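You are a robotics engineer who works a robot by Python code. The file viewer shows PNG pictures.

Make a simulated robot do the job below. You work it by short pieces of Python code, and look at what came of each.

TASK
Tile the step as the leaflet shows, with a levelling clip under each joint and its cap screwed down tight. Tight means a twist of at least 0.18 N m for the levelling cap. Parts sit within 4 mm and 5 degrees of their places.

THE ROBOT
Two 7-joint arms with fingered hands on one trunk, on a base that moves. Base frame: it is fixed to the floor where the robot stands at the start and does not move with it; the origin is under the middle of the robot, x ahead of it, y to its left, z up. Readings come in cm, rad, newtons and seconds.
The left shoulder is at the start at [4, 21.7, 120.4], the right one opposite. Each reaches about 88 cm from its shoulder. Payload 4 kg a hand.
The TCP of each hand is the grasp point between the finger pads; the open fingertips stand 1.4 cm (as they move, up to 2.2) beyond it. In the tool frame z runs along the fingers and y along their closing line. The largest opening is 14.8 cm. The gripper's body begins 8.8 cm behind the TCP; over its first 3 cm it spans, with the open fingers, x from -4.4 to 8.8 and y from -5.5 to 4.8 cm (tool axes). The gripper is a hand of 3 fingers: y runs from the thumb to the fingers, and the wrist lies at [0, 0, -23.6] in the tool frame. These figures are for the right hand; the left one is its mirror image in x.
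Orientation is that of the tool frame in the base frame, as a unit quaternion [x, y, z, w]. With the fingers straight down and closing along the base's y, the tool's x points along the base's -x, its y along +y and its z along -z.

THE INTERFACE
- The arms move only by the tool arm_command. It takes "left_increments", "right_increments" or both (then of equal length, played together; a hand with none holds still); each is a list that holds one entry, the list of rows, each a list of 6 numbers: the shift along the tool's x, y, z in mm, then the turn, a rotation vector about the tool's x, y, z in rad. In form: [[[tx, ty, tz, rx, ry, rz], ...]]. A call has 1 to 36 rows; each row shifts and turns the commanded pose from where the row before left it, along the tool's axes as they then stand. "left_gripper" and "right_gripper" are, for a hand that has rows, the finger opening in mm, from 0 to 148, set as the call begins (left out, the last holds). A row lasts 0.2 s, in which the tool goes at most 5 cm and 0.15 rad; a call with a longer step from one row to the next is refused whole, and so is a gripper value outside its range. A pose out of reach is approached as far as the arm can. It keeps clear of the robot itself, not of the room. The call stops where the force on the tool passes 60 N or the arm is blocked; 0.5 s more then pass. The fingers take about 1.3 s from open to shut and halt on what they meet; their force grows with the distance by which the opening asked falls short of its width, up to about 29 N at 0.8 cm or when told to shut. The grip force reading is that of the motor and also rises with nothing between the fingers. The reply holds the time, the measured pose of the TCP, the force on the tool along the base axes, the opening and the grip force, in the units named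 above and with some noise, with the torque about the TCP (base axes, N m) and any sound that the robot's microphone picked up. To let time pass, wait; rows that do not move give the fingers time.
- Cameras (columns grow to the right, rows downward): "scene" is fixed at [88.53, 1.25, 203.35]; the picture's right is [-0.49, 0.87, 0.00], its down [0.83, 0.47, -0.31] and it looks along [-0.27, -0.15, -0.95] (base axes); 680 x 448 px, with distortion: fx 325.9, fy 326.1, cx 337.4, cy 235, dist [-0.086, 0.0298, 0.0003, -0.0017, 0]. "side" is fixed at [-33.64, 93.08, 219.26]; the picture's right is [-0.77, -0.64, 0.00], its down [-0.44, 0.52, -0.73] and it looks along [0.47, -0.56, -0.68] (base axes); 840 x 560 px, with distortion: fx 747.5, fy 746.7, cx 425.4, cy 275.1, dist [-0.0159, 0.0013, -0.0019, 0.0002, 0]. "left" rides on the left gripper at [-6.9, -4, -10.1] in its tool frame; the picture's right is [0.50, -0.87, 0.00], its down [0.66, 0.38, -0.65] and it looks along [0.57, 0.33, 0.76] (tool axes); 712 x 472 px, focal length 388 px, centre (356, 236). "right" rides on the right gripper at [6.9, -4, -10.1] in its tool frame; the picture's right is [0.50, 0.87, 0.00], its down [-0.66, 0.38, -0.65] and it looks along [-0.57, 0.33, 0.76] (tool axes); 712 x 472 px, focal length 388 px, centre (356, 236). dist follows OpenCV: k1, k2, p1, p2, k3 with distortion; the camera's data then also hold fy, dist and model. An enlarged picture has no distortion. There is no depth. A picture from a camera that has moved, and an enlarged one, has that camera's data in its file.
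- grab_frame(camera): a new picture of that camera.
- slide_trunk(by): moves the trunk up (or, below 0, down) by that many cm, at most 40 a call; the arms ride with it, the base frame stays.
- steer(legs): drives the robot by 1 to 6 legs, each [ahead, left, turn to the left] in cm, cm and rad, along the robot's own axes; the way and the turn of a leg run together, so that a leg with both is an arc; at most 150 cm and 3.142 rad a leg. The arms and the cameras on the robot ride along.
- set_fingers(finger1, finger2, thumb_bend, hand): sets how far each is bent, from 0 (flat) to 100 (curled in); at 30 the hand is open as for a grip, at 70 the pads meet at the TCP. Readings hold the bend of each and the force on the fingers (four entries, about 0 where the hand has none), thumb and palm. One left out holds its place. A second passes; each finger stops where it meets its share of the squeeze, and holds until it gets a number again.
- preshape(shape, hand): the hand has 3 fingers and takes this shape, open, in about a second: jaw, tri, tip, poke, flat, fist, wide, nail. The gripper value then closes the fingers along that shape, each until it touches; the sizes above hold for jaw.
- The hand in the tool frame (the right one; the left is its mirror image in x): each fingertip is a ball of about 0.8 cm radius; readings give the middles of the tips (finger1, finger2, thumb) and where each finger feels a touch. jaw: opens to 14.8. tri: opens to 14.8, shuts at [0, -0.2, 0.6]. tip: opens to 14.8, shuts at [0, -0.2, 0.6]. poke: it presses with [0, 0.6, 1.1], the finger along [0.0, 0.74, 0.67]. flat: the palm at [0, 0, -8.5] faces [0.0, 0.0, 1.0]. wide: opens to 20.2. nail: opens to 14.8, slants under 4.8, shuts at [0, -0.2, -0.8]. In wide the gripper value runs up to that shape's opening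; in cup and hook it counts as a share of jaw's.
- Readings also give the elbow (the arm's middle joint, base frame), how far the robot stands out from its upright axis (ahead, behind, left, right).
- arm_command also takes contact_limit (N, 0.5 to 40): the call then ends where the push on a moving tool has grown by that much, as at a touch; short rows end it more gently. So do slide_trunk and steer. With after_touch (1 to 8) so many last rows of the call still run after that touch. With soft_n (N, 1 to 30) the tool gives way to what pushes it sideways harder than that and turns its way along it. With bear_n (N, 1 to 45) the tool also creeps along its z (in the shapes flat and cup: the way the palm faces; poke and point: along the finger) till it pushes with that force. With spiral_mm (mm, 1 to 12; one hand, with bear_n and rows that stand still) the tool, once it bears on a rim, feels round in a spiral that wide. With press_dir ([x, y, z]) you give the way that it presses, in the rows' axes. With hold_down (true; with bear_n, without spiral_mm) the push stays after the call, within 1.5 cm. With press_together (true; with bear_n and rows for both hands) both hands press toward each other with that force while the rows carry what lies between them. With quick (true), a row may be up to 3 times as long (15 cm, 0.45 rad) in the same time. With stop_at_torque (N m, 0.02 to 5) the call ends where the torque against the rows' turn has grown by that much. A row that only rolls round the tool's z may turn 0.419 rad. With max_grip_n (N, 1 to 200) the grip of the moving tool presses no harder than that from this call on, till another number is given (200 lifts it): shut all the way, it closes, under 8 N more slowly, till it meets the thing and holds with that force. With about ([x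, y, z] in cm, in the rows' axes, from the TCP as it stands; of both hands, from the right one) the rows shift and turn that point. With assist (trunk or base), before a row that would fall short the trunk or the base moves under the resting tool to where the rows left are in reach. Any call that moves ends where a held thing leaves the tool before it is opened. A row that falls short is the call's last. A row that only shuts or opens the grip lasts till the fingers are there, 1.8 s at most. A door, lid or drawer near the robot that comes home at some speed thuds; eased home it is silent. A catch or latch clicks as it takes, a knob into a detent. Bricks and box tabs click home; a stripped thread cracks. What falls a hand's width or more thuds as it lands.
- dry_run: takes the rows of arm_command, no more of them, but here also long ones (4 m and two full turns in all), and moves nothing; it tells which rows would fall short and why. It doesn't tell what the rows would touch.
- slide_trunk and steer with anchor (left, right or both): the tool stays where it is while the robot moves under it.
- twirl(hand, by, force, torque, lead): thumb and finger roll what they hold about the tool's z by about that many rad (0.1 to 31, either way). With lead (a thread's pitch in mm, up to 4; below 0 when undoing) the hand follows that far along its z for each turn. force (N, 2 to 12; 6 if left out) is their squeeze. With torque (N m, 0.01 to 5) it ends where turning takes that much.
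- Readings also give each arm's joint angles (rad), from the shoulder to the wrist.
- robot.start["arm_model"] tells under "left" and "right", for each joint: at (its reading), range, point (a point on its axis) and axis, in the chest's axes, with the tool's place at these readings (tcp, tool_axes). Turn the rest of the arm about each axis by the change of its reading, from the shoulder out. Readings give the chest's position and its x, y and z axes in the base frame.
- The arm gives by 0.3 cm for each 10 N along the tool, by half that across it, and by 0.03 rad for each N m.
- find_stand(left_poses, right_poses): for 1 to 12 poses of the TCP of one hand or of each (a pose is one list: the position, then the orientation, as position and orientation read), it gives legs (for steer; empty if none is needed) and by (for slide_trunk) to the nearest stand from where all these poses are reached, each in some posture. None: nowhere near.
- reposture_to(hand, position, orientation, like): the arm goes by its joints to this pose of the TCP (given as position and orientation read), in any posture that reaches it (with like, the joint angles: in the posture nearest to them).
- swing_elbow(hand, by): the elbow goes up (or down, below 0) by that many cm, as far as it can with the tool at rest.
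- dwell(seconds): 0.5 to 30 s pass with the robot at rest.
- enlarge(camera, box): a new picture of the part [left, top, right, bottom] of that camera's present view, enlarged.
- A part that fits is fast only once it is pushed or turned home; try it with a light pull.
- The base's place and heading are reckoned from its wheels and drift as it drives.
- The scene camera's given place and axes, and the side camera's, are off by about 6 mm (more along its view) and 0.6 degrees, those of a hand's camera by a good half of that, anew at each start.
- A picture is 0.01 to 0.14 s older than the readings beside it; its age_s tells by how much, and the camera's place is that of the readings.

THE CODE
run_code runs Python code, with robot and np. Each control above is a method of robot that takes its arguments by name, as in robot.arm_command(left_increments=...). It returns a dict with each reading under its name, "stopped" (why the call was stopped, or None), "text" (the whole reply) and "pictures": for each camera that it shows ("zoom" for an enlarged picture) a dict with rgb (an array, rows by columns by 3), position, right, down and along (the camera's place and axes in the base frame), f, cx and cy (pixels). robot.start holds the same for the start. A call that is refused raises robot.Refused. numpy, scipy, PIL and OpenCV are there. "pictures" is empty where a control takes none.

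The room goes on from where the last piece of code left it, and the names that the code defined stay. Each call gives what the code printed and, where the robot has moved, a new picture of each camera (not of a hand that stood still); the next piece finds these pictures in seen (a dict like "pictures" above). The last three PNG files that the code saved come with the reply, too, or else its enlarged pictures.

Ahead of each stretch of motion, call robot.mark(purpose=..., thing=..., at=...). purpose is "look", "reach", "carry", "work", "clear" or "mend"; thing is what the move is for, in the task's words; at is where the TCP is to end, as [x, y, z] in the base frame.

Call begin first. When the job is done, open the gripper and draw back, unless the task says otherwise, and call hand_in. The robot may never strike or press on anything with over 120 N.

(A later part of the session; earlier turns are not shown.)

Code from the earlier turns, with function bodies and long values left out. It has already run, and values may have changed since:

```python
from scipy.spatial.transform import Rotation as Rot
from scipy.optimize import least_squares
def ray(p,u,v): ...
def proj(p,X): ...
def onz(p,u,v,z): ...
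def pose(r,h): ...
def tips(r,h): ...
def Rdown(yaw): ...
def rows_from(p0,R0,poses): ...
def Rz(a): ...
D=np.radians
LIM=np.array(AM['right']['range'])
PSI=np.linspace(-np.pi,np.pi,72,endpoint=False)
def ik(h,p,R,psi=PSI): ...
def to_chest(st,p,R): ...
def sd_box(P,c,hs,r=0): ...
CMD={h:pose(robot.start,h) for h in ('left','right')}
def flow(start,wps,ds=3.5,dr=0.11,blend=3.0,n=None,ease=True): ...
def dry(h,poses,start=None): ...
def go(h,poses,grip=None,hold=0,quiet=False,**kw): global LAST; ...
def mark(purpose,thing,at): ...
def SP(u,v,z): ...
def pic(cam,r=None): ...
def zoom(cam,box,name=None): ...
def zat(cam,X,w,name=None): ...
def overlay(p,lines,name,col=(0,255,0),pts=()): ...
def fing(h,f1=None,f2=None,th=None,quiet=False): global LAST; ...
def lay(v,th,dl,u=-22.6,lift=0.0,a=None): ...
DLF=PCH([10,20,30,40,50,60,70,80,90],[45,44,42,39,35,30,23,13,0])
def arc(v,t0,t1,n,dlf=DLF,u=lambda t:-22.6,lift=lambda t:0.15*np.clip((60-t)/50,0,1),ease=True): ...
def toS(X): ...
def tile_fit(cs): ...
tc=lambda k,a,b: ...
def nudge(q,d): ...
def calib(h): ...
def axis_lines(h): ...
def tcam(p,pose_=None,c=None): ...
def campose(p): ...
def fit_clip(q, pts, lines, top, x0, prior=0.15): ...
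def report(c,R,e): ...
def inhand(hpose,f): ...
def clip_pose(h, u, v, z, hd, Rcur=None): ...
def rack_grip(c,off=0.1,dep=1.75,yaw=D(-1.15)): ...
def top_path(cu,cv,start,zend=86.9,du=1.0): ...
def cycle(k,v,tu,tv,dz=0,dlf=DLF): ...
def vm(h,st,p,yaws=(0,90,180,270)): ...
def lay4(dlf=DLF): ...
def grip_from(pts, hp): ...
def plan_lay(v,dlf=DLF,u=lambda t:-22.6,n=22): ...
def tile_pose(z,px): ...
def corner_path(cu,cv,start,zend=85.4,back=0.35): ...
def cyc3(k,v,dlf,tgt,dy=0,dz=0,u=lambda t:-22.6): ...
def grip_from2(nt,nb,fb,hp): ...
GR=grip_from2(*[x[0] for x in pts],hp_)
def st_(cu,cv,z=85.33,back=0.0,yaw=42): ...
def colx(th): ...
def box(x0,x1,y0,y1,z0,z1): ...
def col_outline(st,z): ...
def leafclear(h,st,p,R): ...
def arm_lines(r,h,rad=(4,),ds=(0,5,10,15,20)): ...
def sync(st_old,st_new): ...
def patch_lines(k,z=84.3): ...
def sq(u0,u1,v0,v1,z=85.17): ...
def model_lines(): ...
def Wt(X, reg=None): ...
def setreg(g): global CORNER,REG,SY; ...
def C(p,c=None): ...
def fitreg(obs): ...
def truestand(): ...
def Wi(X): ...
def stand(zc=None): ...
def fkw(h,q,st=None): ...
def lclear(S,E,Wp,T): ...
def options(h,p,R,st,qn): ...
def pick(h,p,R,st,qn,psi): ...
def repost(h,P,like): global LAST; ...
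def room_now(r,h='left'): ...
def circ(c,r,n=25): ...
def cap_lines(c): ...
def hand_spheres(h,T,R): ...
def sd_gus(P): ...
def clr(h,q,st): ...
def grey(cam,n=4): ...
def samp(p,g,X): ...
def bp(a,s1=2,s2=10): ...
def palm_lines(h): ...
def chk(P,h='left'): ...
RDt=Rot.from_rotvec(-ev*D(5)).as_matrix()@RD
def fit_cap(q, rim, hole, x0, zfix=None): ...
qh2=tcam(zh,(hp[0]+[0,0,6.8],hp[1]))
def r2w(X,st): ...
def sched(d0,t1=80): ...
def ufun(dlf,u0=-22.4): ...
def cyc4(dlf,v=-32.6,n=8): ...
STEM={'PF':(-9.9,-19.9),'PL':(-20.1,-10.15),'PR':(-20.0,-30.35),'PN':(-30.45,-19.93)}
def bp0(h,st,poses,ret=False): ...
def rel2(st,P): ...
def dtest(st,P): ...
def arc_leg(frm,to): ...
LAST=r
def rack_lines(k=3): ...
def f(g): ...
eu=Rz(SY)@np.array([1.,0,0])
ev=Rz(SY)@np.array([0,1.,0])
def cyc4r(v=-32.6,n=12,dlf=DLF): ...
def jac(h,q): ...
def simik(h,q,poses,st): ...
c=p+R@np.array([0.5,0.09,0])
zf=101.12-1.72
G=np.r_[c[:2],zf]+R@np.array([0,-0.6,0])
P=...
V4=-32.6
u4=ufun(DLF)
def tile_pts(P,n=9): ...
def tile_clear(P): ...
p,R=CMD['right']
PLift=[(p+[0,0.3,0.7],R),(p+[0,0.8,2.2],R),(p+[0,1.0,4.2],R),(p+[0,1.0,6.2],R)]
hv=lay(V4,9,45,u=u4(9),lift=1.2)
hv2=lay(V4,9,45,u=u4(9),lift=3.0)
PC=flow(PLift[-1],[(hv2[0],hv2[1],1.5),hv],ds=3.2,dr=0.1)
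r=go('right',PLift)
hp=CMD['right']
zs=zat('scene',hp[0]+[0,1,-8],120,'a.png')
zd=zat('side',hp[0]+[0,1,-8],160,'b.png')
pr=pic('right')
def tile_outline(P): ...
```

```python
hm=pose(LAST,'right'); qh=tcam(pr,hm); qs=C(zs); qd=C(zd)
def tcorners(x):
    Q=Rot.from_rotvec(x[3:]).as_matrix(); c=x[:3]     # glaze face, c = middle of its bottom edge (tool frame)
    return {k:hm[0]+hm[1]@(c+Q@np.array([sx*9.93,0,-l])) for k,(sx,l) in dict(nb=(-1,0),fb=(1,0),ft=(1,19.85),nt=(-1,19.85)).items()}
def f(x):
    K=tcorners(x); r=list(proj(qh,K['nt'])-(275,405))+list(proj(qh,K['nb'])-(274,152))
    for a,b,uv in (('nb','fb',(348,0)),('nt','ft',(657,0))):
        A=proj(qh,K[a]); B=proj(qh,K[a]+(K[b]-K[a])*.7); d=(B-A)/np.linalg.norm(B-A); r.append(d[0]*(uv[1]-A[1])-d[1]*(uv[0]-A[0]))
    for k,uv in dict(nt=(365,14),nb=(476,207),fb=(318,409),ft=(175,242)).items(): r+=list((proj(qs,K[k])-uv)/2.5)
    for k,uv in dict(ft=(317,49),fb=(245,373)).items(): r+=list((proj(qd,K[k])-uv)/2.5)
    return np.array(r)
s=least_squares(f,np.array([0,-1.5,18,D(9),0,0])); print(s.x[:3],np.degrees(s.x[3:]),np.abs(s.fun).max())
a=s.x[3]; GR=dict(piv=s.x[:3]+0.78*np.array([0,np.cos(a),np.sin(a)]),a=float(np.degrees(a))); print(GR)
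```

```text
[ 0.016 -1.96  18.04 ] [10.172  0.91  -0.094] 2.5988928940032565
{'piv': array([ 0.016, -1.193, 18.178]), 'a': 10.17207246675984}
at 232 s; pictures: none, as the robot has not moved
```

```python
A0=GR['a']; hv=lay(V4,A0,45,u=u4(A0),lift=1.1); hv2=lay(V4,A0,45,u=u4(A0),lift=3.0)
PC=flow(CMD['right'],[(hv2[0],hv2[1],1.5),hv],ds=3.2,dr=0.1)
print([tuple(float(x) for x in tile_clear(x)) for x in PC][-4:])
mark('carry','last tile',lay(V4,90,0,u=u4(90))[0]); r=go('right',PC)
zs=zat('scene',SP(-29,-32,88),130); overlay(zs,tile_outline(pose(LAST,'right'))+model_lines(),'a.png')
pr=pic('right'); overlay(pr,tile_outline(pose(LAST,'right'))+model_lines(),'b.png')
ARC=[lay(V4,A0,45,u=u4(A0),lift=0.5),lay(V4,A0,45,u=u4(A0),lift=0.18)]+arc(V4,A0,90,23,u=u4)
print(dry('right',ARC)); Q=corner_path(-32.35,V4,ARC[-1]); print(len(Q),dry('right',ARC[1::2]+[ARC[-1]]+Q[2:]+[st_(-30.1,-30)]))
```

```text
[(3.3, 11.2, 8.8, 87.4), (2.6, 7.9, 7.2, 87.4), (2.3, 5.6, 6.3, 86.7), (1.7, 5.3, 6.2, 85.5)]
right t 234.6 stop: None 
 pos [ 45.36 -39.56 103.67] err [-0.105  0.103  0.012] rot err deg [-0.044 -0.106  0.009] 
 F [-0.6, -0.9, -7.1] M [0.04, 0.0, 0.01] gap 1.92 grip 27.3 ff [14.6, 13.4, 0.0, 0.0, 26.9, 0.0] 
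 tips [[2.75, 2.33, 0.57], [-2.91, 2.22, 0.59], [-0.01, 0.68, -0.4]] q [1.239, 0.916, -1.119, 2.018, -2.517, 2.295, -0.723] elbow [25.76, -58.58, 120.62] chest [6.29, -6.04, 127.42]
  left_touch : [[-1.21, 0.55, 0.66], [1.13, 0.61, 0.62], [-0.06, -1.43, 0.52]]
  right_touch : [[2.84, 1.83, 0.66], [-2.93, 1.75, 0.45], [0.01, 1.04, 0.09]]
  right joints allow a turn about the tool's z of : [4.014, -2.618]
every row is in reach
18 every row is in reach
at 235 s; pictures: scene, right, side, a.png, b.png
```

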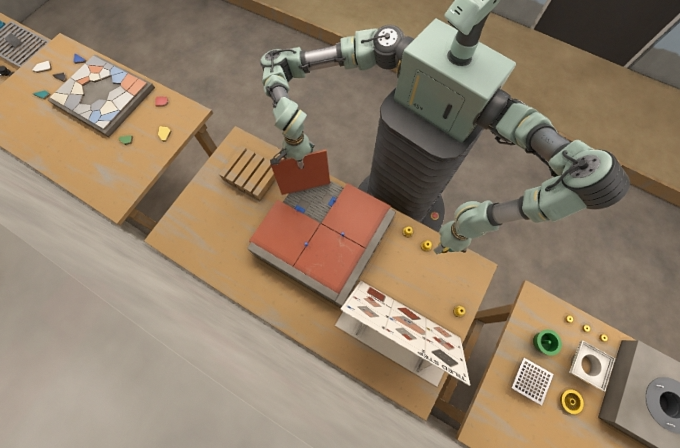

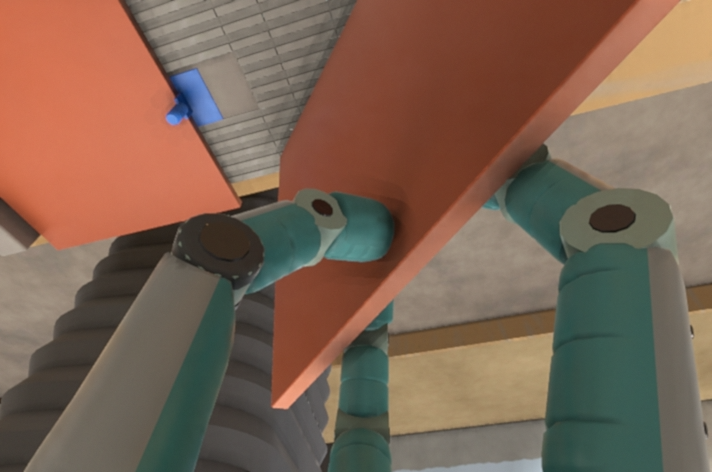

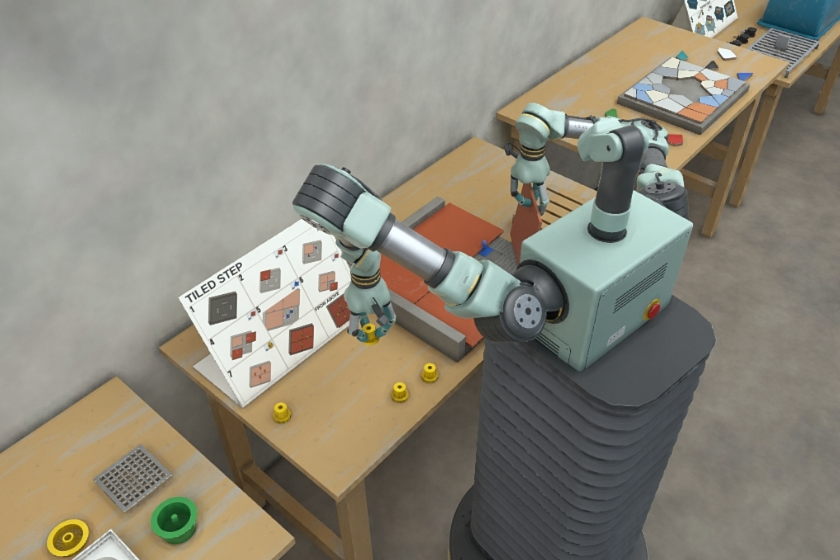

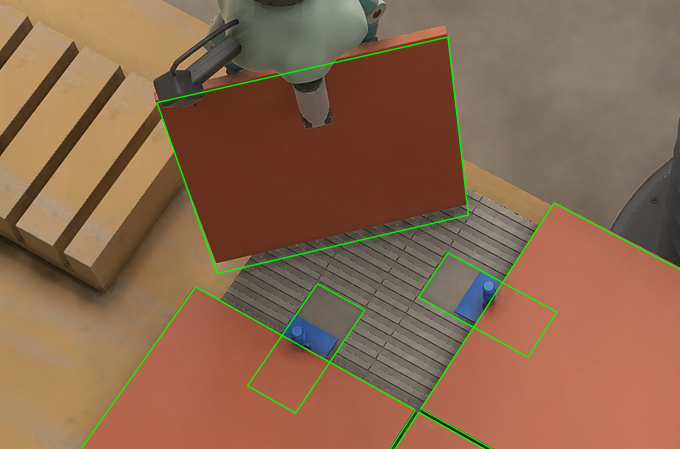

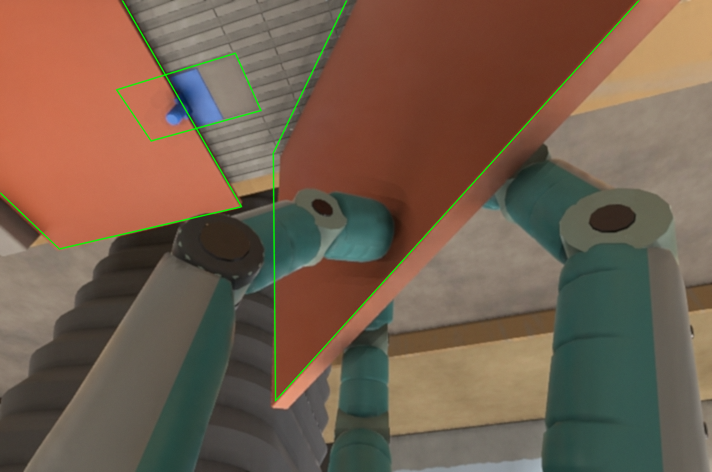

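```python
hm=pose(LAST,'right'); qh=tcam(pr,hm); qs=C(zs)
def f(x):
    K=tcorners(x); r=list(proj(qh,K['nt'])-(272,405))+list(proj(qh,K['nb'])-(281,158))
    for a,b,uv in (('nb','fb',(357,0)),('nt','ft',(641,0))):
        A=proj(qh,K[a]); B=proj(qh,K[a]+(K[b]-K[a])*.7); d=(B-A)/np.linalg.norm(B-A); r.append(d[0]*(uv[1]-A[1])-d[1]*(uv[0]-A[0]))
    for k,uv in dict(nt=(447,35),nb=(467,207),fb=(216,264),ft=(157,101)).items(): r+=list((proj(qs,K[k])-uv)/2.5)
    return np.array(r)
s=least_squares(f,np.array([0,-1.5,18,D(9),0,0])); print(s.x[:3],np.degrees(s.x[3:]),np.abs(s.fun).max())
a=s.x[3]; GR=dict(piv=s.x[:3]+0.78*np.array([0,np.cos(a),np.sin(a)]),a=float(np.degrees(a))); print(GR)
A0=GR['a']+1.0
ARC=[lay(V4,A0-.6,45,u=u4(A0),lift=0.6),lay(V4,A0,45,u=u4(A0),lift=0.22)]+arc(V4,A0,90,23,u=u4)
print(toS(ARC[0][0]),toS(CMD['right'][0]),dry('right',ARC),min(tile_clear(x)[0] for x in ARC))
Q=corner_path(-32.35,V4,ARC[-1]); print(dry('right',ARC[1::2]+[ARC[-1]]+Q[2:]+[st_(-30.1,-30)]))
```

```text
[ 0.046 -1.437 18.06 ] [ 8.014  0.34  -0.338] 1.3913579671289882
{'piv': array([ 0.046, -0.665, 18.169]), 'a': 8.014348820562159}
[-29.681 -33.128 103.144] [-29.938 -33.432 103.658] every row is in reach 1.7
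every row is in reach
at 235 s; pictures: scene, side
```

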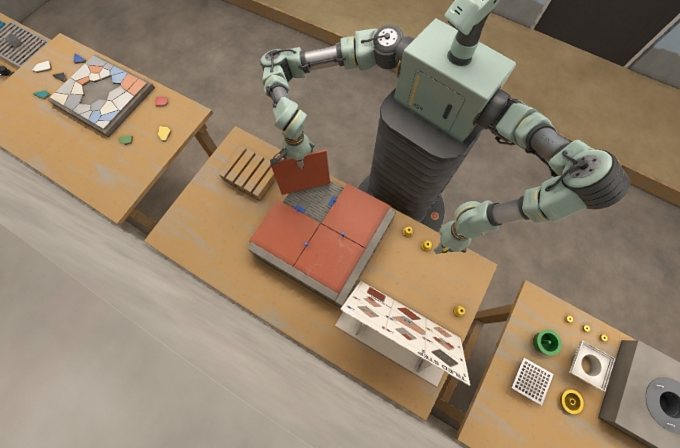

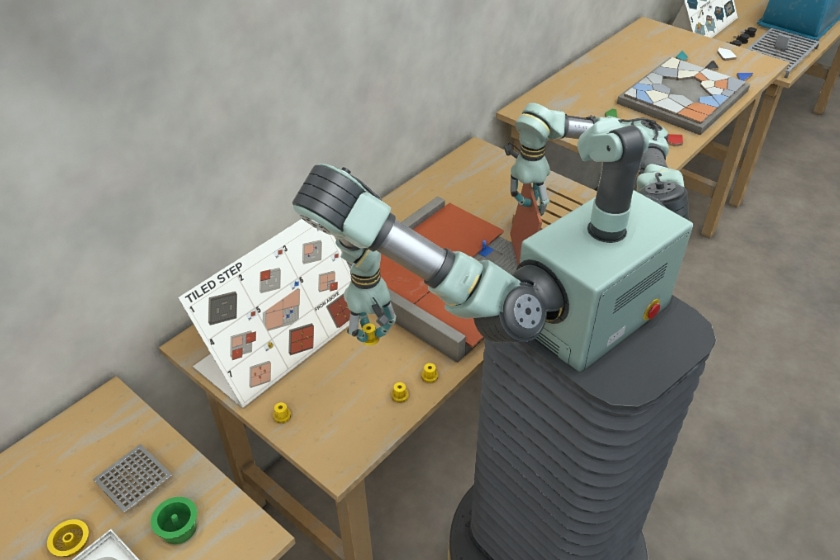

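```python
mark('carry','last tile',ARC[-1][0]); r=go('right',ARC)
zs=zat('scene',SP(-30,-31,85),130); overlay(zs,[sq(-42.25,-22.4,V4-9.93,V4+9.93)],'a.png')
```

```text
right t 240.7 stop: None 
 pos [ 34.68 -38.47  86.44] err [-0.25   0.195  0.185] rot err deg [-0.109  0.072 -0.085] 
 F [-1.5, -1.2, 1.5] M [0.0, 0.12, 0.09] gap 1.84 grip 30.8 ff [15.8, 13.8, 0.0, 0.0, 31.2, 0.0] 
 tips [[2.72, 2.37, 0.57], [-2.88, 2.4, 0.6], [0.01, 0.69, -0.5]] q [-0.663, 0.059, 0.276, 2.056, -1.471, 0.408, -1.714] elbow [-13.88, -27.79, 96.86] chest [6.21, -5.9, 127.22]
  left_touch : [[-1.11, 0.59, 0.64], [1.22, 0.56, 0.59], [-0.11, -1.32, 0.54]]
  right_touch : [[2.66, 1.94, 0.51], [-2.75, 1.85, 0.47], [-0.02, 1.11, 0.04]]
  right joints allow a turn about the tool's z of : [6.283, -1.222]
at 241 s; pictures: scene, right, side, a.png
```

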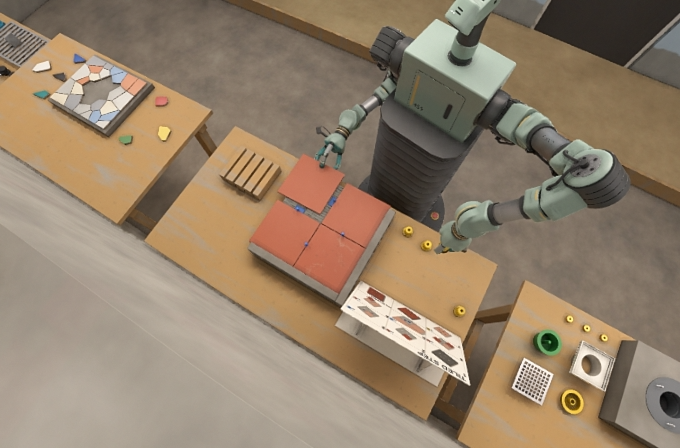

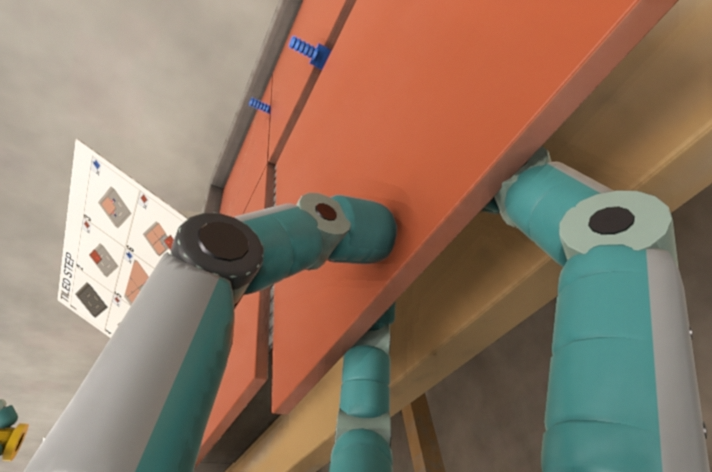

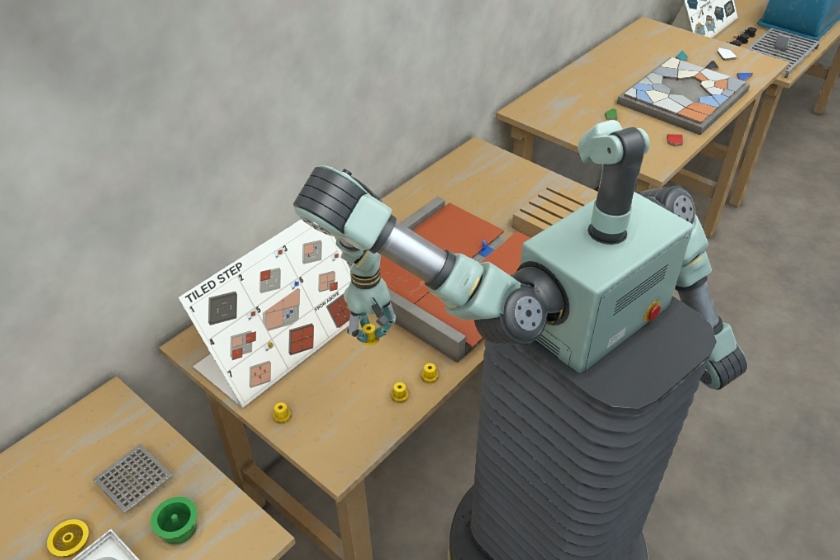

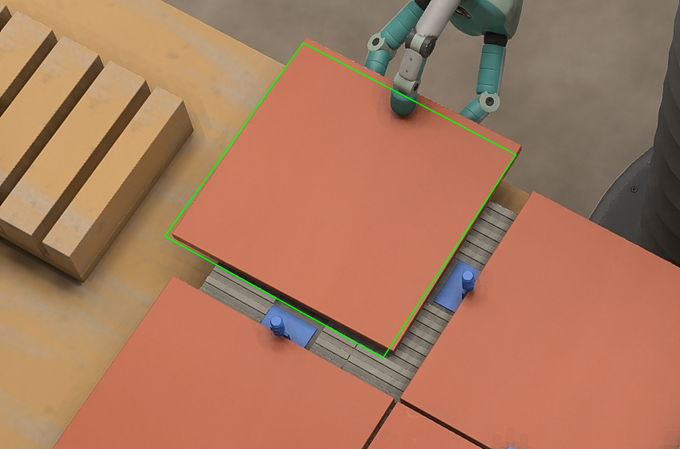

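```python
c,a=tile_pose(zs,[(307,39),(521,148),(393,350),(173,234)]); cu,cv=c
Q=corner_path(cu,cv,CMD['right'],zend=85.35,back=0.25); print(len(Q),dry('right',Q+[st_(-29.6,-29.5)]))
print([ (toS(x[0]+x[1]@np.array([7.1,4.1,.6])).round(1).tolist(),toS(x[0]+x[1]@np.array([-7.1,4.1,.6])).round(1).tolist()) for x in Q[::2]])
```

```text
[[-42.676 -42.387]
 [-42.93  -22.575]
 [-23.293 -22.294]
 [-22.851 -42.039]] centre [-32.937 -32.324] angle 0.96
18 every row is in reach
[([-40.5, -39.7, 82.1], [-40.5, -25.5, 82.1]), ([-41.8, -39.8, 82.3], [-41.9, -25.6, 82.3]), ([-45.0, -41.3, 83.6], [-46.6, -27.2, 83.5]), ([-43.7, -44.2, 85.4], [-48.2, -30.7, 85.3]), ([-41.1, -44.6, 86.2], [-47.7, -32.0, 85.9]), ([-38.5, -44.8, 86.8], [-46.8, -33.3, 86.7]), ([-37.0, -44.5, 86.7], [-46.0, -33.5, 86.7]), ([-35.8, -44.0, 86.6], [-45.1, -33.3, 86.6]), ([-34.6, -43.5, 86.3], [-44.1, -32.9, 86.3])]
at 241 s; pictures: scene, side
```

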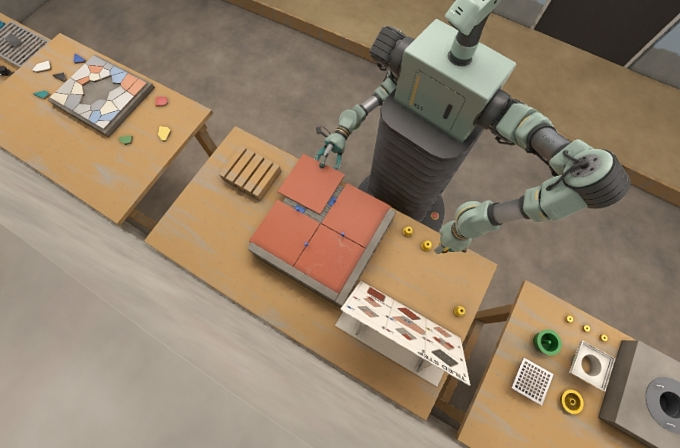

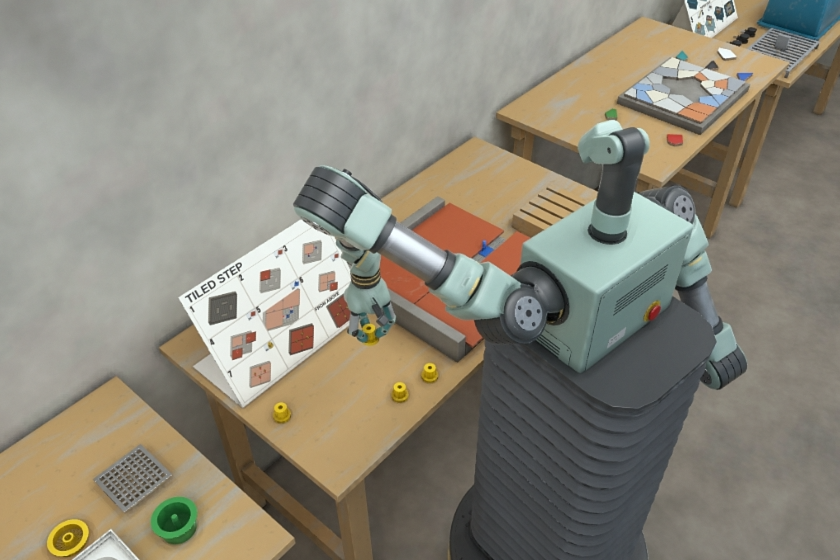

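```python
mark('clear','last tile',Q[3][0]); r=go('right',Q[:4],grip=148,quiet=True); print(r['stopped'],r['right_wrist_force'],r['right_finger forces'])
if not r['stopped']:
    mark('reach','last tile',Q[-1][0]); r=go('right',Q[4:])
    print([toS(x).round(2) for x in tips(r,'right')])
zs=zat('scene',SP(-30,-31,85),130,'a.png')
```

```text
None [0.2, -0.2, 0.4] [0.1, 0.1, 0.0, 0.0, 0.0, 0.0]
right t 247.7 stop: None 
 pos [ 38.96 -41.37  86.89] err [-0.183  0.172 -0.034] rot err deg [ 0.114 -0.024 -0.025] 
 F [-0.7, 0.2, 0.6] M [0.01, 0.03, -0.01] gap 14.58 grip 0.0 ff [0.4, 0.1, 0.0, 0.0, 0.1, 0.0] 
 tips [[7.1, 4.1, 0.47], [-7.11, 4.12, 0.58], [-0.04, -8.17, 0.52]] q [0.344, 1.054, -0.639, 2.133, -2.588, 1.663, -0.583] elbow [10.65, -59.9, 109.53] chest [6.2, -6.09, 127.16]
  left_touch : [[-1.06, 0.62, 0.59], [1.1, 0.6, 0.62], [-0.13, -1.48, 0.5]]
  right_touch : [[6.54, 3.69, 0.69], None, None]
  right joints allow a turn about the tool's z of : [3.84, -2.793]
[array([-34.55, -43.07,  85.43]), array([-44.05, -32.5 ,  85.33]), array([-30.46, -29.8 ,  88.38])]
at 248 s; pictures: scene, right, side, a.png
```

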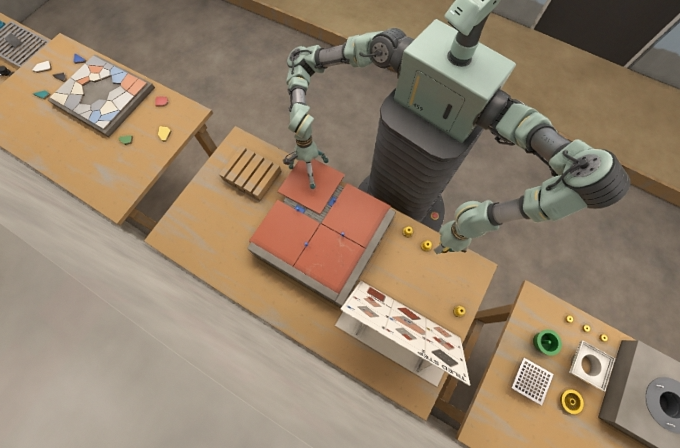

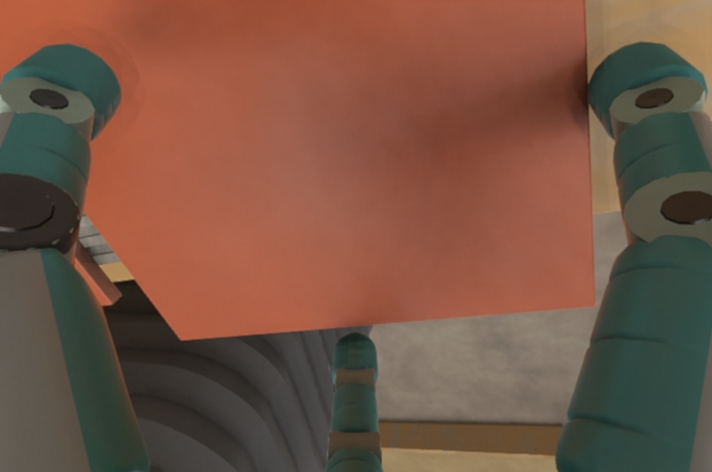

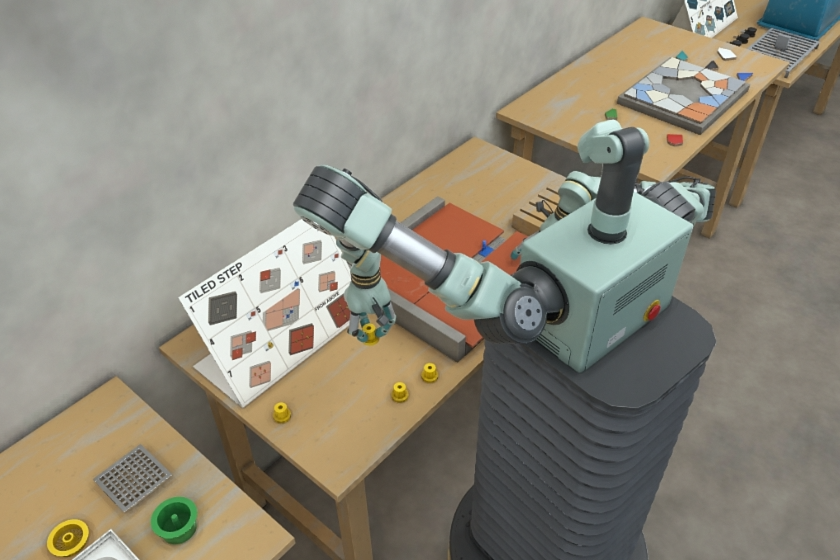

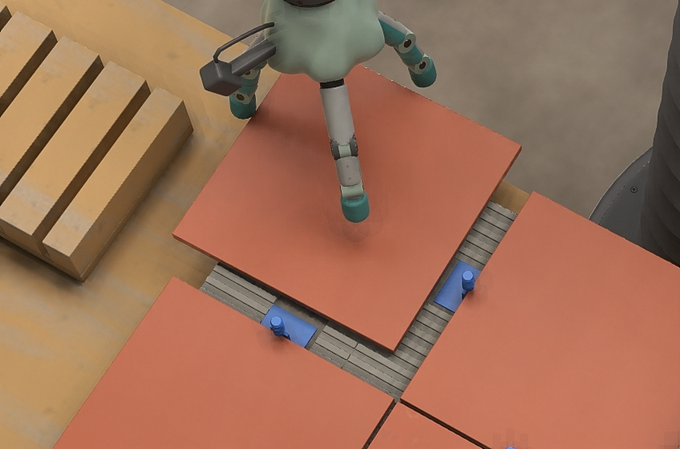

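```python
tu,tv=-30.05,-29.96
P=[st_(cu+(tu-0.25-cu)*s_,cv+(tv-0.25-cv)*s_,z_) for s_,z_ in ((0.0,85.15),(0.14,85.05),(0.32,85.05),(0.52,85.05),(0.72,85.05),(0.88,85.05),(1.0,85.05))]
mark('work','last tile',st_(tu,tv,85.05)[0]); r=go('right',P,contact_limit=8)
print([toS(x).round(2) for x in tips(r,'right')])
zs=zat('scene',SP(-28,-28,85),113,'a.png')
```

```text
right t 249.9 stop: None 
 pos [ 41.76 -39.23  86.55] err [-0.297 -0.019 -0.074] rot err deg [ 0.163  0.359 -0.2  ] 
 F [-2.9, -1.7, 0.8] M [-0.01, 0.01, 0.0] gap 14.65 grip 0.0 ff [2.2, 2.1, 0.0, 0.0, 0.1, 0.1] 
 tips [[7.18, 4.03, 0.56], [-7.18, 4.16, 0.51], [-0.04, -8.17, 0.52]] q [0.452, 0.956, -0.717, 2.079, -2.653, 1.742, -0.583] elbow [14.17, -58.16, 107.76] chest [6.2, -6.1, 127.16]
  left_touch : [[-1.14, 0.61, 0.58], [1.28, 0.59, 0.59], [-0.04, -1.39, 0.48]]
  right_touch : [[6.68, 3.69, 0.54], [-6.81, 3.65, 0.59], None]
  right joints allow a turn about the tool's z of : [3.84, -2.793]
[array([-31.69, -40.91,  85.  ]), array([-41.36, -30.29,  85.1 ]), array([-27.66, -27.65,  88.  ])]
at 250 s; pictures: scene, right, side, a.png
```

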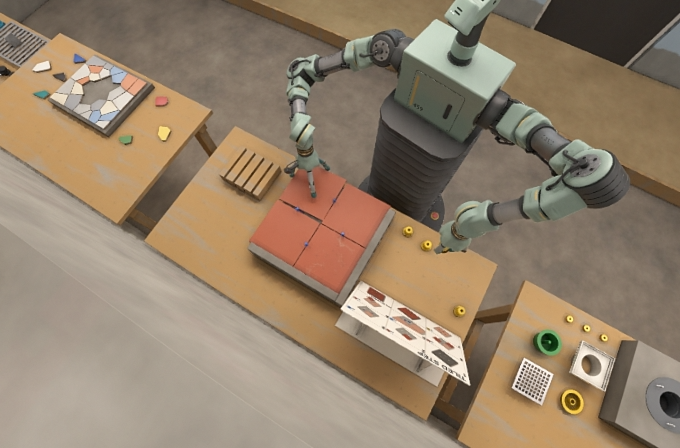

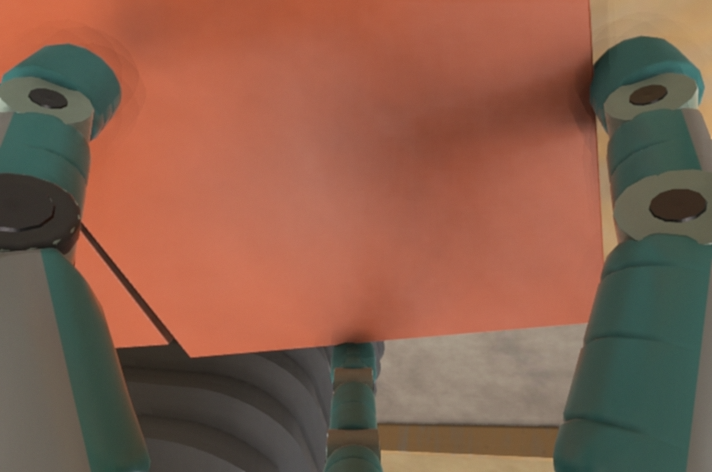

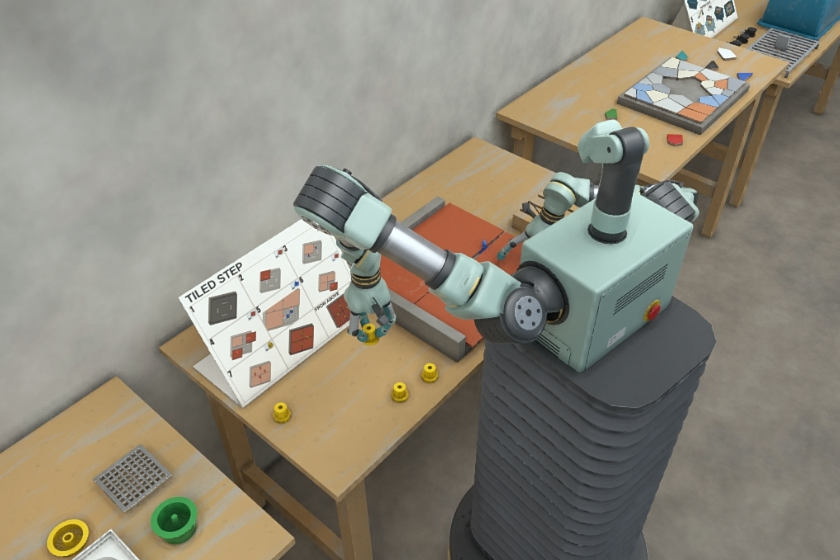

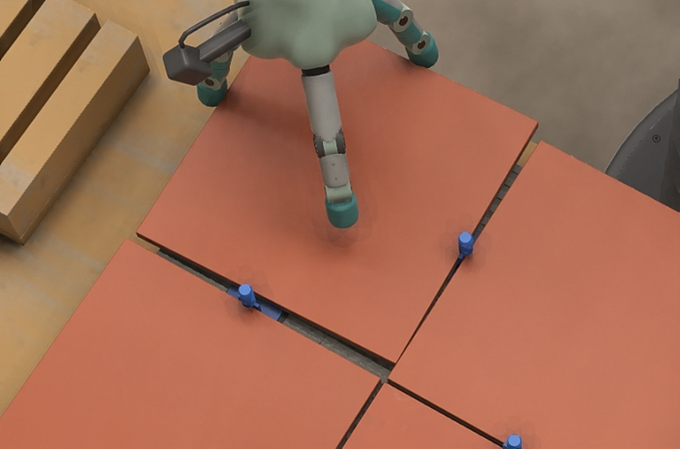

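```python
qs=C(zs); K={k:toS(onz(qs,*uv,85.17))[:2].round(2) for k,uv in dict(nl=(538,122),fl=(396,363),fr=(136,233),t3nr=(127,240),t3nl=(380,378),t2fr=(388,378),t2nr=(542,141)).items()}; print(K)
print('angle',np.degrees(np.arctan2(*(K['fl']-K['nl'])[::-1])),'centre',(K['nl']+K['fr'])/2)
```

```text
{'nl': array([-41.28, -20.72]), 'fl': array([-21.48, -19.9 ]), 'fr': array([-20.55, -39.71]), 't3nr': array([-19.82, -39.94]), 't3nl': array([-20.06, -20.26]), 't2fr': array([-20.33, -19.81]), 't2nr': array([-40.18, -19.77])}
angle 2.3715003234102725 centre [-30.915 -30.215]
at 250 s; pictures: none, as the robot has not moved
```

```python
p,R=CMD['right']; c0=SP(-30.915,-30.215,0)
def tp_(du,dv,da):
    Qz=Rz(D(da)); return (Qz@(p-c0)+c0+eu*du+ev*dv,Qz@R)
P=[tp_(0.25,0.05,-0.8),tp_(0.5,0.12,-1.7),tp_(0.75,0.2,-2.4),tp_(0.95,0.35,-2.7),tp_(1.15,0.5,-2.8),tp_(1.3,0.62,-2.8)]
mark('work','last tile',P[-1][0]); r=go('right',P,contact_limit=7)
zs=zat('scene',SP(-28,-28,85),113,'a.png')
```

```text
right t 252.3 stop: stopped in row 6 (right hand): the force on the tool changed by as much as was asked; the commanded pose now lies on the row's line, as far along as the tool got 
 pos [ 42.46 -38.78  86.55] err [-0.772 -0.298 -0.074] rot err deg [-0.279  0.536  0.815] 
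 F [-6.2, -7.6, 0.4] M [-0.17, 0.11, 0.35] gap 14.66 grip 0.0 ff [5.3, 7.0, 0.0, 0.1, 0.0, 0.1] 
 tips [[7.14, 4.12, 0.56], [-7.22, 4.23, 0.62], [-0.04, -8.17, 0.52]] q [0.48, 0.932, -0.737, 2.063, -2.683, 1.772, -0.555] elbow [14.96, -57.42, 107.49] chest [5.93, -6.07, 127.22]
  left_touch : [[-1.23, 0.6, 0.68], [1.18, 0.67, 0.58], [-0.1, -1.43, 0.51]]
  right_touch : [[6.61, 3.62, 0.46], [-6.78, 3.67, 0.52], None]
  right joints allow a turn about the tool's z of : [3.665, -3.316]
  stopped in row 6 (right hand) : the force on the tool changed by as much as was asked; the commanded pose now lies on the row's line, as far along as the tool got
at 252 s; pictures: scene, right, side, a.png
```

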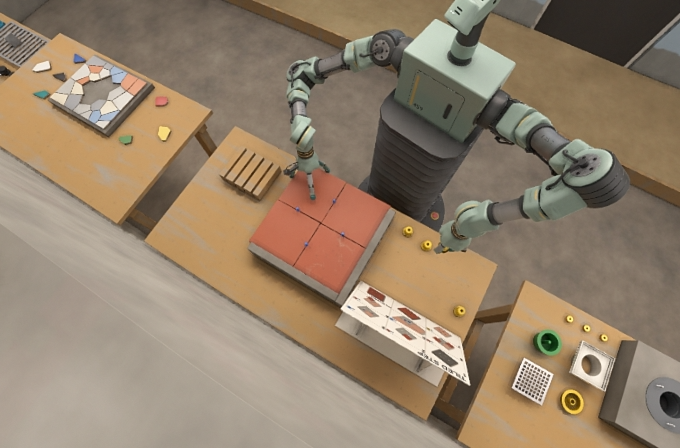

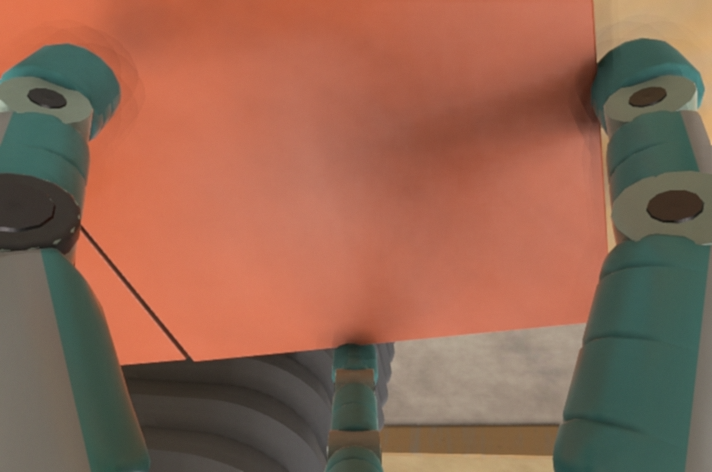

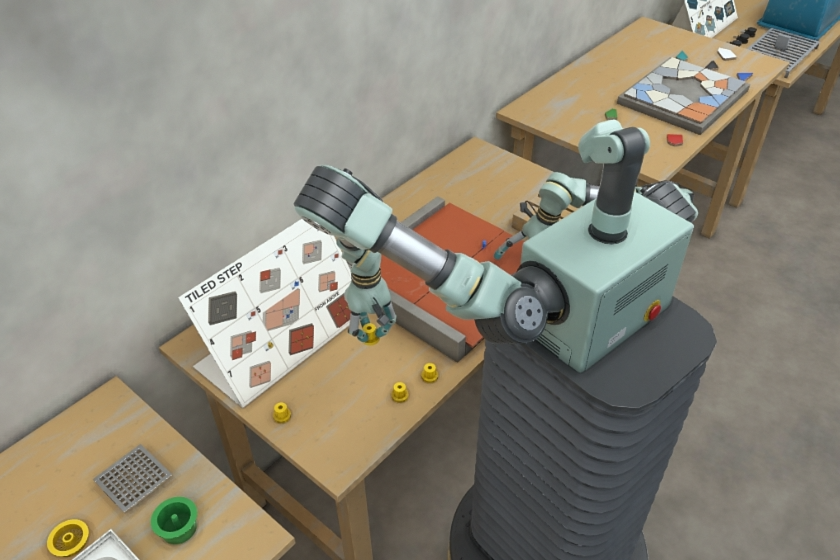

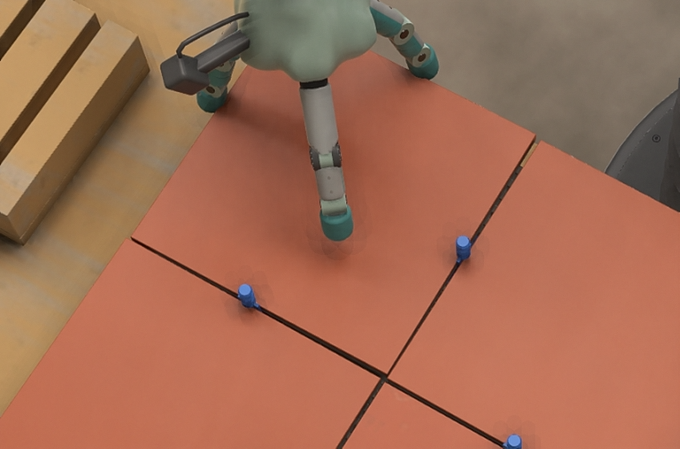

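```python
qs=C(zs); K={k:toS(onz(qs,*uv,85.17))[:2].round(2) for k,uv in dict(nl=(535,134),fl=(387,372),fr=(132,237),t2nr=(542,141)).items()}; print(K)
for k,uv in dict(PN=(462,242),PR=(244,290),PL=(514,441)).items(): print(k,toS(onz(qs,*uv,87.3)).round(2))
for k in ('PL','PN'):
    print(k,robot.dry_run(left_increments=[rows_from(*CMD['left'],flow(CMD['left'],[(SP(*STEM[k],94),Rdown(D(262)),3),(SP(*STEM[k],88),Rdown(D(262)))]))])['text'][:600])
zc=zat('scene',SP(-20,-20,85),40,'a.png')
```

```text
{'nl': array([-40.39, -20.44]), 'fl': array([-20.65, -20.08]), 'fr': array([-20.17, -39.77]), 't2nr': array([-40.18, -19.77])}
PN [-30.24 -20.09  87.3 ]
PR [-20.15 -30.53  87.3 ]
PL [-20.16 -10.22  87.3 ]
PL left hand would fall short: row 5, 6, 7, 8, 9, 10, 11, 12, 13 (row 5: joint 1, 2 at its end (1 is at the shoulder); short by 3.2 cm and 0.017 rad; another posture of the arm reaches the last pose; with assist the robot looks for a place from which the rows are in reach)
left fingertips at the last pose, as now bent (base frame): [[53.3, -17.2, 87.5], [56.5, -17.7, 87.5], [55.3, -14.7, 87.6]]
PN left hand would fall short: row 5, 6, 7, 8, 9, 10, 11, 12, 13, 14, 15, 16 (row 5: joint 1, 2 at its end (1 is at the shoulder); short by 2.4 cm and 0.017 rad; another posture of the arm reaches the last pose; with assist the robot looks for a place from which the rows are in reach)
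left fingertips at the last pose, as now bent (base frame): [[42.8, -26.8, 87.4], [45.9, -27.3, 87.4], [44.8, -24.3, 87.5]]
at 252 s; pictures: scene, side, a.png
```

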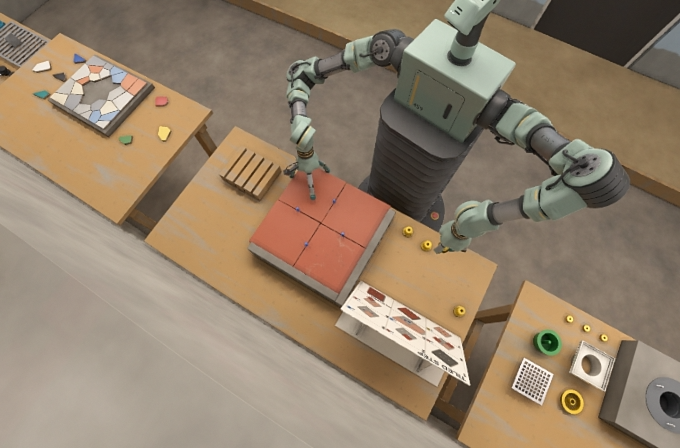

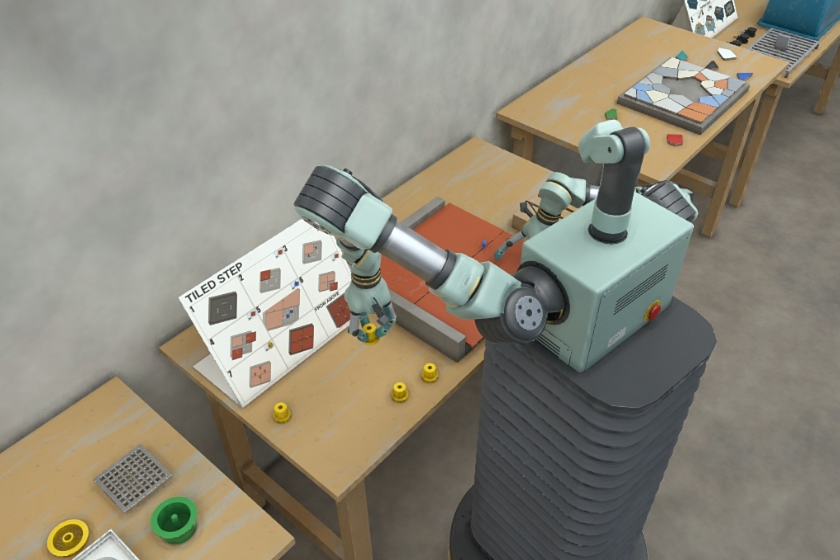

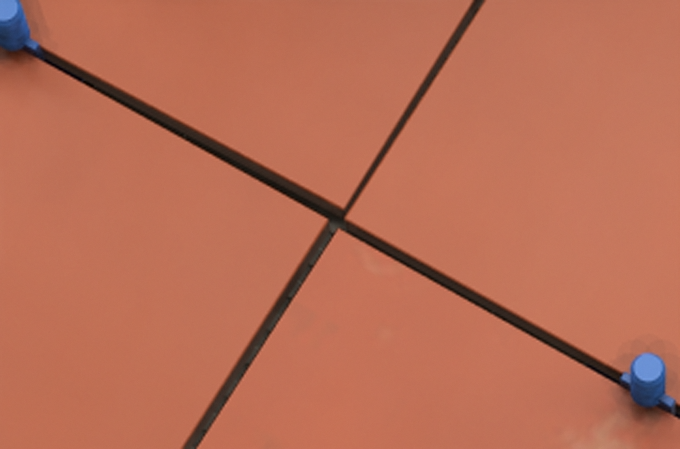

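```python
st=stand(); qa=np.array(LAST['left_joint angles']); T0_,R0_,_=fkw('left',qa,st)
def allq(h,p,R,st):
    pc,Rc=to_chest(st,p,R); s=ik(h,pc,Rc)
    if s is None: return []
    q,E,Wc=s; out=[]
    for b in range(4):
        for i in range(0,len(PSI),2):
            jm=np.minimum(q[b,i]-LIM[:,0],LIM[:,1]-q[b,i]).min()
            if jm>0.12: out.append((b,round(np.degrees(PSI[i])),q[b,i],jm))
    return out
def pathinfo(qa,qb):
    Ts=[]; tl=[]
    for t in np.linspace(0,1,13):
        T,Rt,pts=fkw('left',qa+(qb-qa)*t,st); Ts.append(T); tl.append(np.degrees(np.arccos(min(1,-Rt[2,2]))))
    Ts=np.array(Ts); d=Ts[-1]-Ts[0]; s_=np.clip((Ts-Ts[0])@d/max(d@d,1e-6),0,1); dev=np.linalg.norm(Ts-Ts[0]-s_[:,None]*d,axis=1).max()
    return round(dev,1),round(min(Ts[0,2],Ts[-1,2])-Ts[:,2].min(),1),round(max(tl)),Ts
res=[]
for name,p_ in (('PL',SP(*STEM['PL'],96)),('mid',np.array([48.,0,99])),('here',np.array([47.,17,99])),('left',np.array([42.,35,98]))):
    rr=[]
    for b,psi,qb,jm in allq('left',p_,Rdown(D(265)),st):
        if qb[1]>1.57: continue
        dev,sink,tl,Ts=pathinfo(qa,qb); rr.append((dev,sink,tl,b,psi,qb.round(2).tolist()))
    print(name)
    for x in sorted(rr,key=lambda x:x[0]+x[1])[:4]: print('   ',x)
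```

```text
PL
    (np.float64(15.8), np.float64(8.1), 51, 0, 140, [1.88, -0.09, -2.38, 1.39, -1.25, 1.02, 2.49])
    (np.float64(16.5), np.float64(8.6), 47, 0, 130, [1.81, -0.03, -2.24, 1.39, -1.46, 1.15, 2.53])
    (np.float64(17.1), np.float64(9.0), 43, 0, 120, [1.73, 0.03, -2.1, 1.39, -1.66, 1.29, 2.53])
    (np.float64(19.3), np.float64(7.3), 65, 1, 140, [1.88, -0.09, -2.38, 1.39, 2.43, -1.02, -0.1])
mid
    (np.float64(12.7), np.float64(1.5), 70, 1, 130, [2.01, 0.39, -2.34, 2.08, 1.96, -1.02, 0.26])
    (np.float64(14.9), np.float64(1.3), 68, 1, 120, [1.9, 0.47, -2.18, 2.08, 1.96, -1.22, 0.34])
    (np.float64(13.4), np.float64(3.5), 44, 0, 130, [2.01, 0.39, -2.34, 2.08, -1.72, 1.02, 2.85])
    (np.float64(14.1), np.float64(4.0), 38, 0, 120, [1.9, 0.47, -2.18, 2.08, -1.85, 1.22, 2.81])
here
    (np.float64(18.7), np.float64(1.8), 9, 0, 70, [0.88, 0.99, -0.85, 2.24, -2.7, 2.39, 1.8])
    (np.float64(18.5), np.float64(2.0), 8, 0, 80, [1.1, 1.07, -1.15, 2.24, -2.47, 2.11, 2.02])
    (np.float64(18.6), np.float64(2.3), 10, 0, 90, [1.38, 1.1, -1.51, 2.24, -2.3, 1.87, 2.18])
    (np.float64(19.3), np.float64(1.6), 64, 1, 110, [1.92, 1.02, -2.2, 2.24, 1.92, -1.42, 0.07])
left
    (np.float64(3.5), np.float64(0.0), 4, 0, 90, [-0.58, 1.45, 0.46, 2.18, -2.31, 1.85, 1.6])
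    (np.float64(5.6), np.float64(0.0), 8, 0, 80, [-0.31, 1.32, 0.3, 2.18, -2.48, 2.09, 1.45])
    (np.float64(7.3), np.float64(0.0), 12, 0, 70, [-0.18, 1.2, 0.29, 2.18, -2.71, 2.37, 1.24])
    (np.float64(23.7), np.float64(0.0), 66, 1, 90, [-0.58, 1.45, 0.46, 2.18, 2.0, -1.85, -0.36])
at 252 s; pictures: none, as the robot has not moved
```

```python
for p_,psi in (([48.,-2,100],110),([50.,-6,100],110),([48.,-2,100],100)):
    qb=pick('left',np.array(p_),Rdown(D(258)),st,np.array([1.8,.5,-2,2,-2,1.4,2.6]),psi)[1]; dev,sink,tl,Ts=pathinfo(qa,qb); print(p_,psi,qb.round(2),dev,sink,tl)
    print('   ',[x.round(0).tolist() for x in Ts[::2]],min(clr('left',qa+(qb-qa)*t,st)['leaf'] for t in np.linspace(0,1,13)))
zcap=zoom('left',[246,110,456,249+20],'a.png'); print(zcap['rgb'].shape)
```

```text
[48.0, -2, 100] 110 [ 1.79  0.48 -1.98  2.06 -1.95  1.43  2.63] 14.4 5.0 35
    [[46.0, 17.0, 102.0], [47.0, 29.0, 105.0], [44.0, 31.0, 101.0], [45.0, 22.0, 96.0], [45.0, 9.0, 95.0], [45.0, -1.0, 97.0], [48.0, -2.0, 100.0]] 14.5
[50.0, -6, 100] 110 [ 1.77  0.37 -1.95  1.91 -1.91  1.44  2.58] 14.8 6.1 36
    [[46.0, 17.0, 102.0], [47.0, 30.0, 105.0], [46.0, 31.0, 100.0], [46.0, 21.0, 95.0], [47.0, 7.0, 94.0], [47.0, -3.0, 97.0], [50.0, -6.0, 100.0]] 12.3
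[48.0, -2, 100] 100 [ 1.65  0.52 -1.8   2.06 -2.09  1.64  2.55] 14.8 5.5 29
    [[46.0, 17.0, 102.0], [47.0, 29.0, 105.0], [44.0, 32.0, 101.0], [44.0, 24.0, 96.0], [45.0, 12.0, 95.0], [46.0, 2.0, 97.0], [48.0, -2.0, 100.0]] 14.5
(472, 712, 3)
at 252 s; pictures: a.png
```

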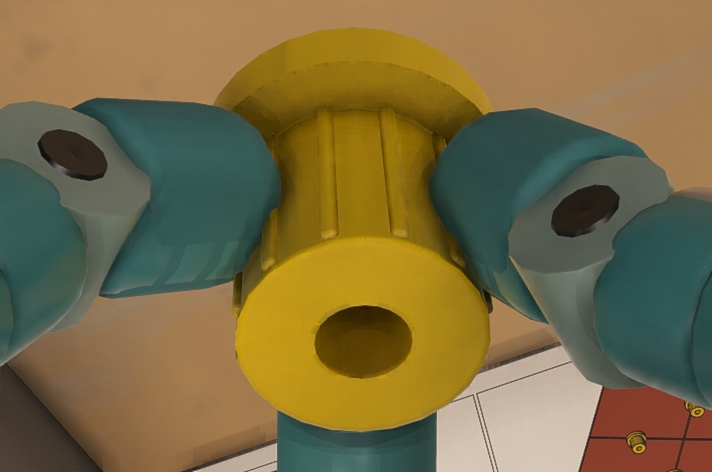

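```python
def circ_res(q,c,a,pts,r_,h):
    out=[]
    for u,v in pts:
        o,d=ray(q,u,v); X=o+d*((c+a*h-o)@a)/(d@a); out.append(np.linalg.norm(X-c-a*h)-r_)
    return out
def cap_res(q,c,a,obs,dm):
    Rf,hf,Rb,H,Rh=dm; M=dict(A=(Rf,0),B=(Rf,hf),C=(Rb,hf),D=(Rb,H),E=(Rh,H)); r=[]
    for k,pts in obs.items(): r+=circ_res(q,c,a,pts,*M[k])
    return r
obs_h=dict(A=[(360,29),(300,44),(420,45)],B=[(360,45),(233,165),(485,165),(270,80),(450,85)],C=[(358,88)],D=[(368,150),(272,245),(365,342),(463,250),(300,180),(435,180),(297,315),(432,315)],E=[(368,214),(331,250),(368,286),(405,250)])
obs_c=dict(A=[(355,28),(300,36),(250,65),(410,36),(460,68)],B=[(355,62),(300,69),(410,71),(460,100),(250,95)],C=[(356,110)],D=[(362,237),(236,340),(358,431),(490,335),(275,268),(455,270),(275,405),(445,403)],E=[(364,306),(315,342),(362,378),(412,341)])
qc=tcam(zcap); qv=qh2
def axis(x): a=np.array([x[0],x[1],-1.]); return a/np.linalg.norm(a)
def f(x):
    dm=x[:5]; return np.r_[cap_res(qv,np.array([x[5],x[6],80.1]),np.array([0,0,1.]),obs_h,dm),cap_res(qc,x[7:10],axis(x[10:12]),obs_c,dm)]
s=least_squares(f,[2,.6,1.4,3.2,.53,92.7,31,0,0,2.8,0,0]); DM=s.x[:5]; print('dims',DM,'centre',s.x[7:10],'axis',axis(s.x[10:]),np.degrees(np.hypot(*s.x[10:])),np.abs(s.fun).max())
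print('expected axis',RDt.T@np.array([0,0,1.]))
CAPH={'left':(s.x[7:10],axis(s.x[10:]))}
```

```text
dims [1.971 0.851 1.372 3.451 0.525] centre [-0.112 -0.134  2.867] axis [ 0.046 -0.032 -0.998] 3.21787975847939 0.038121190760770585
expected axis [ 0.075 -0.044 -0.996]
at 252 s; pictures: none, as the robot has not moved
```

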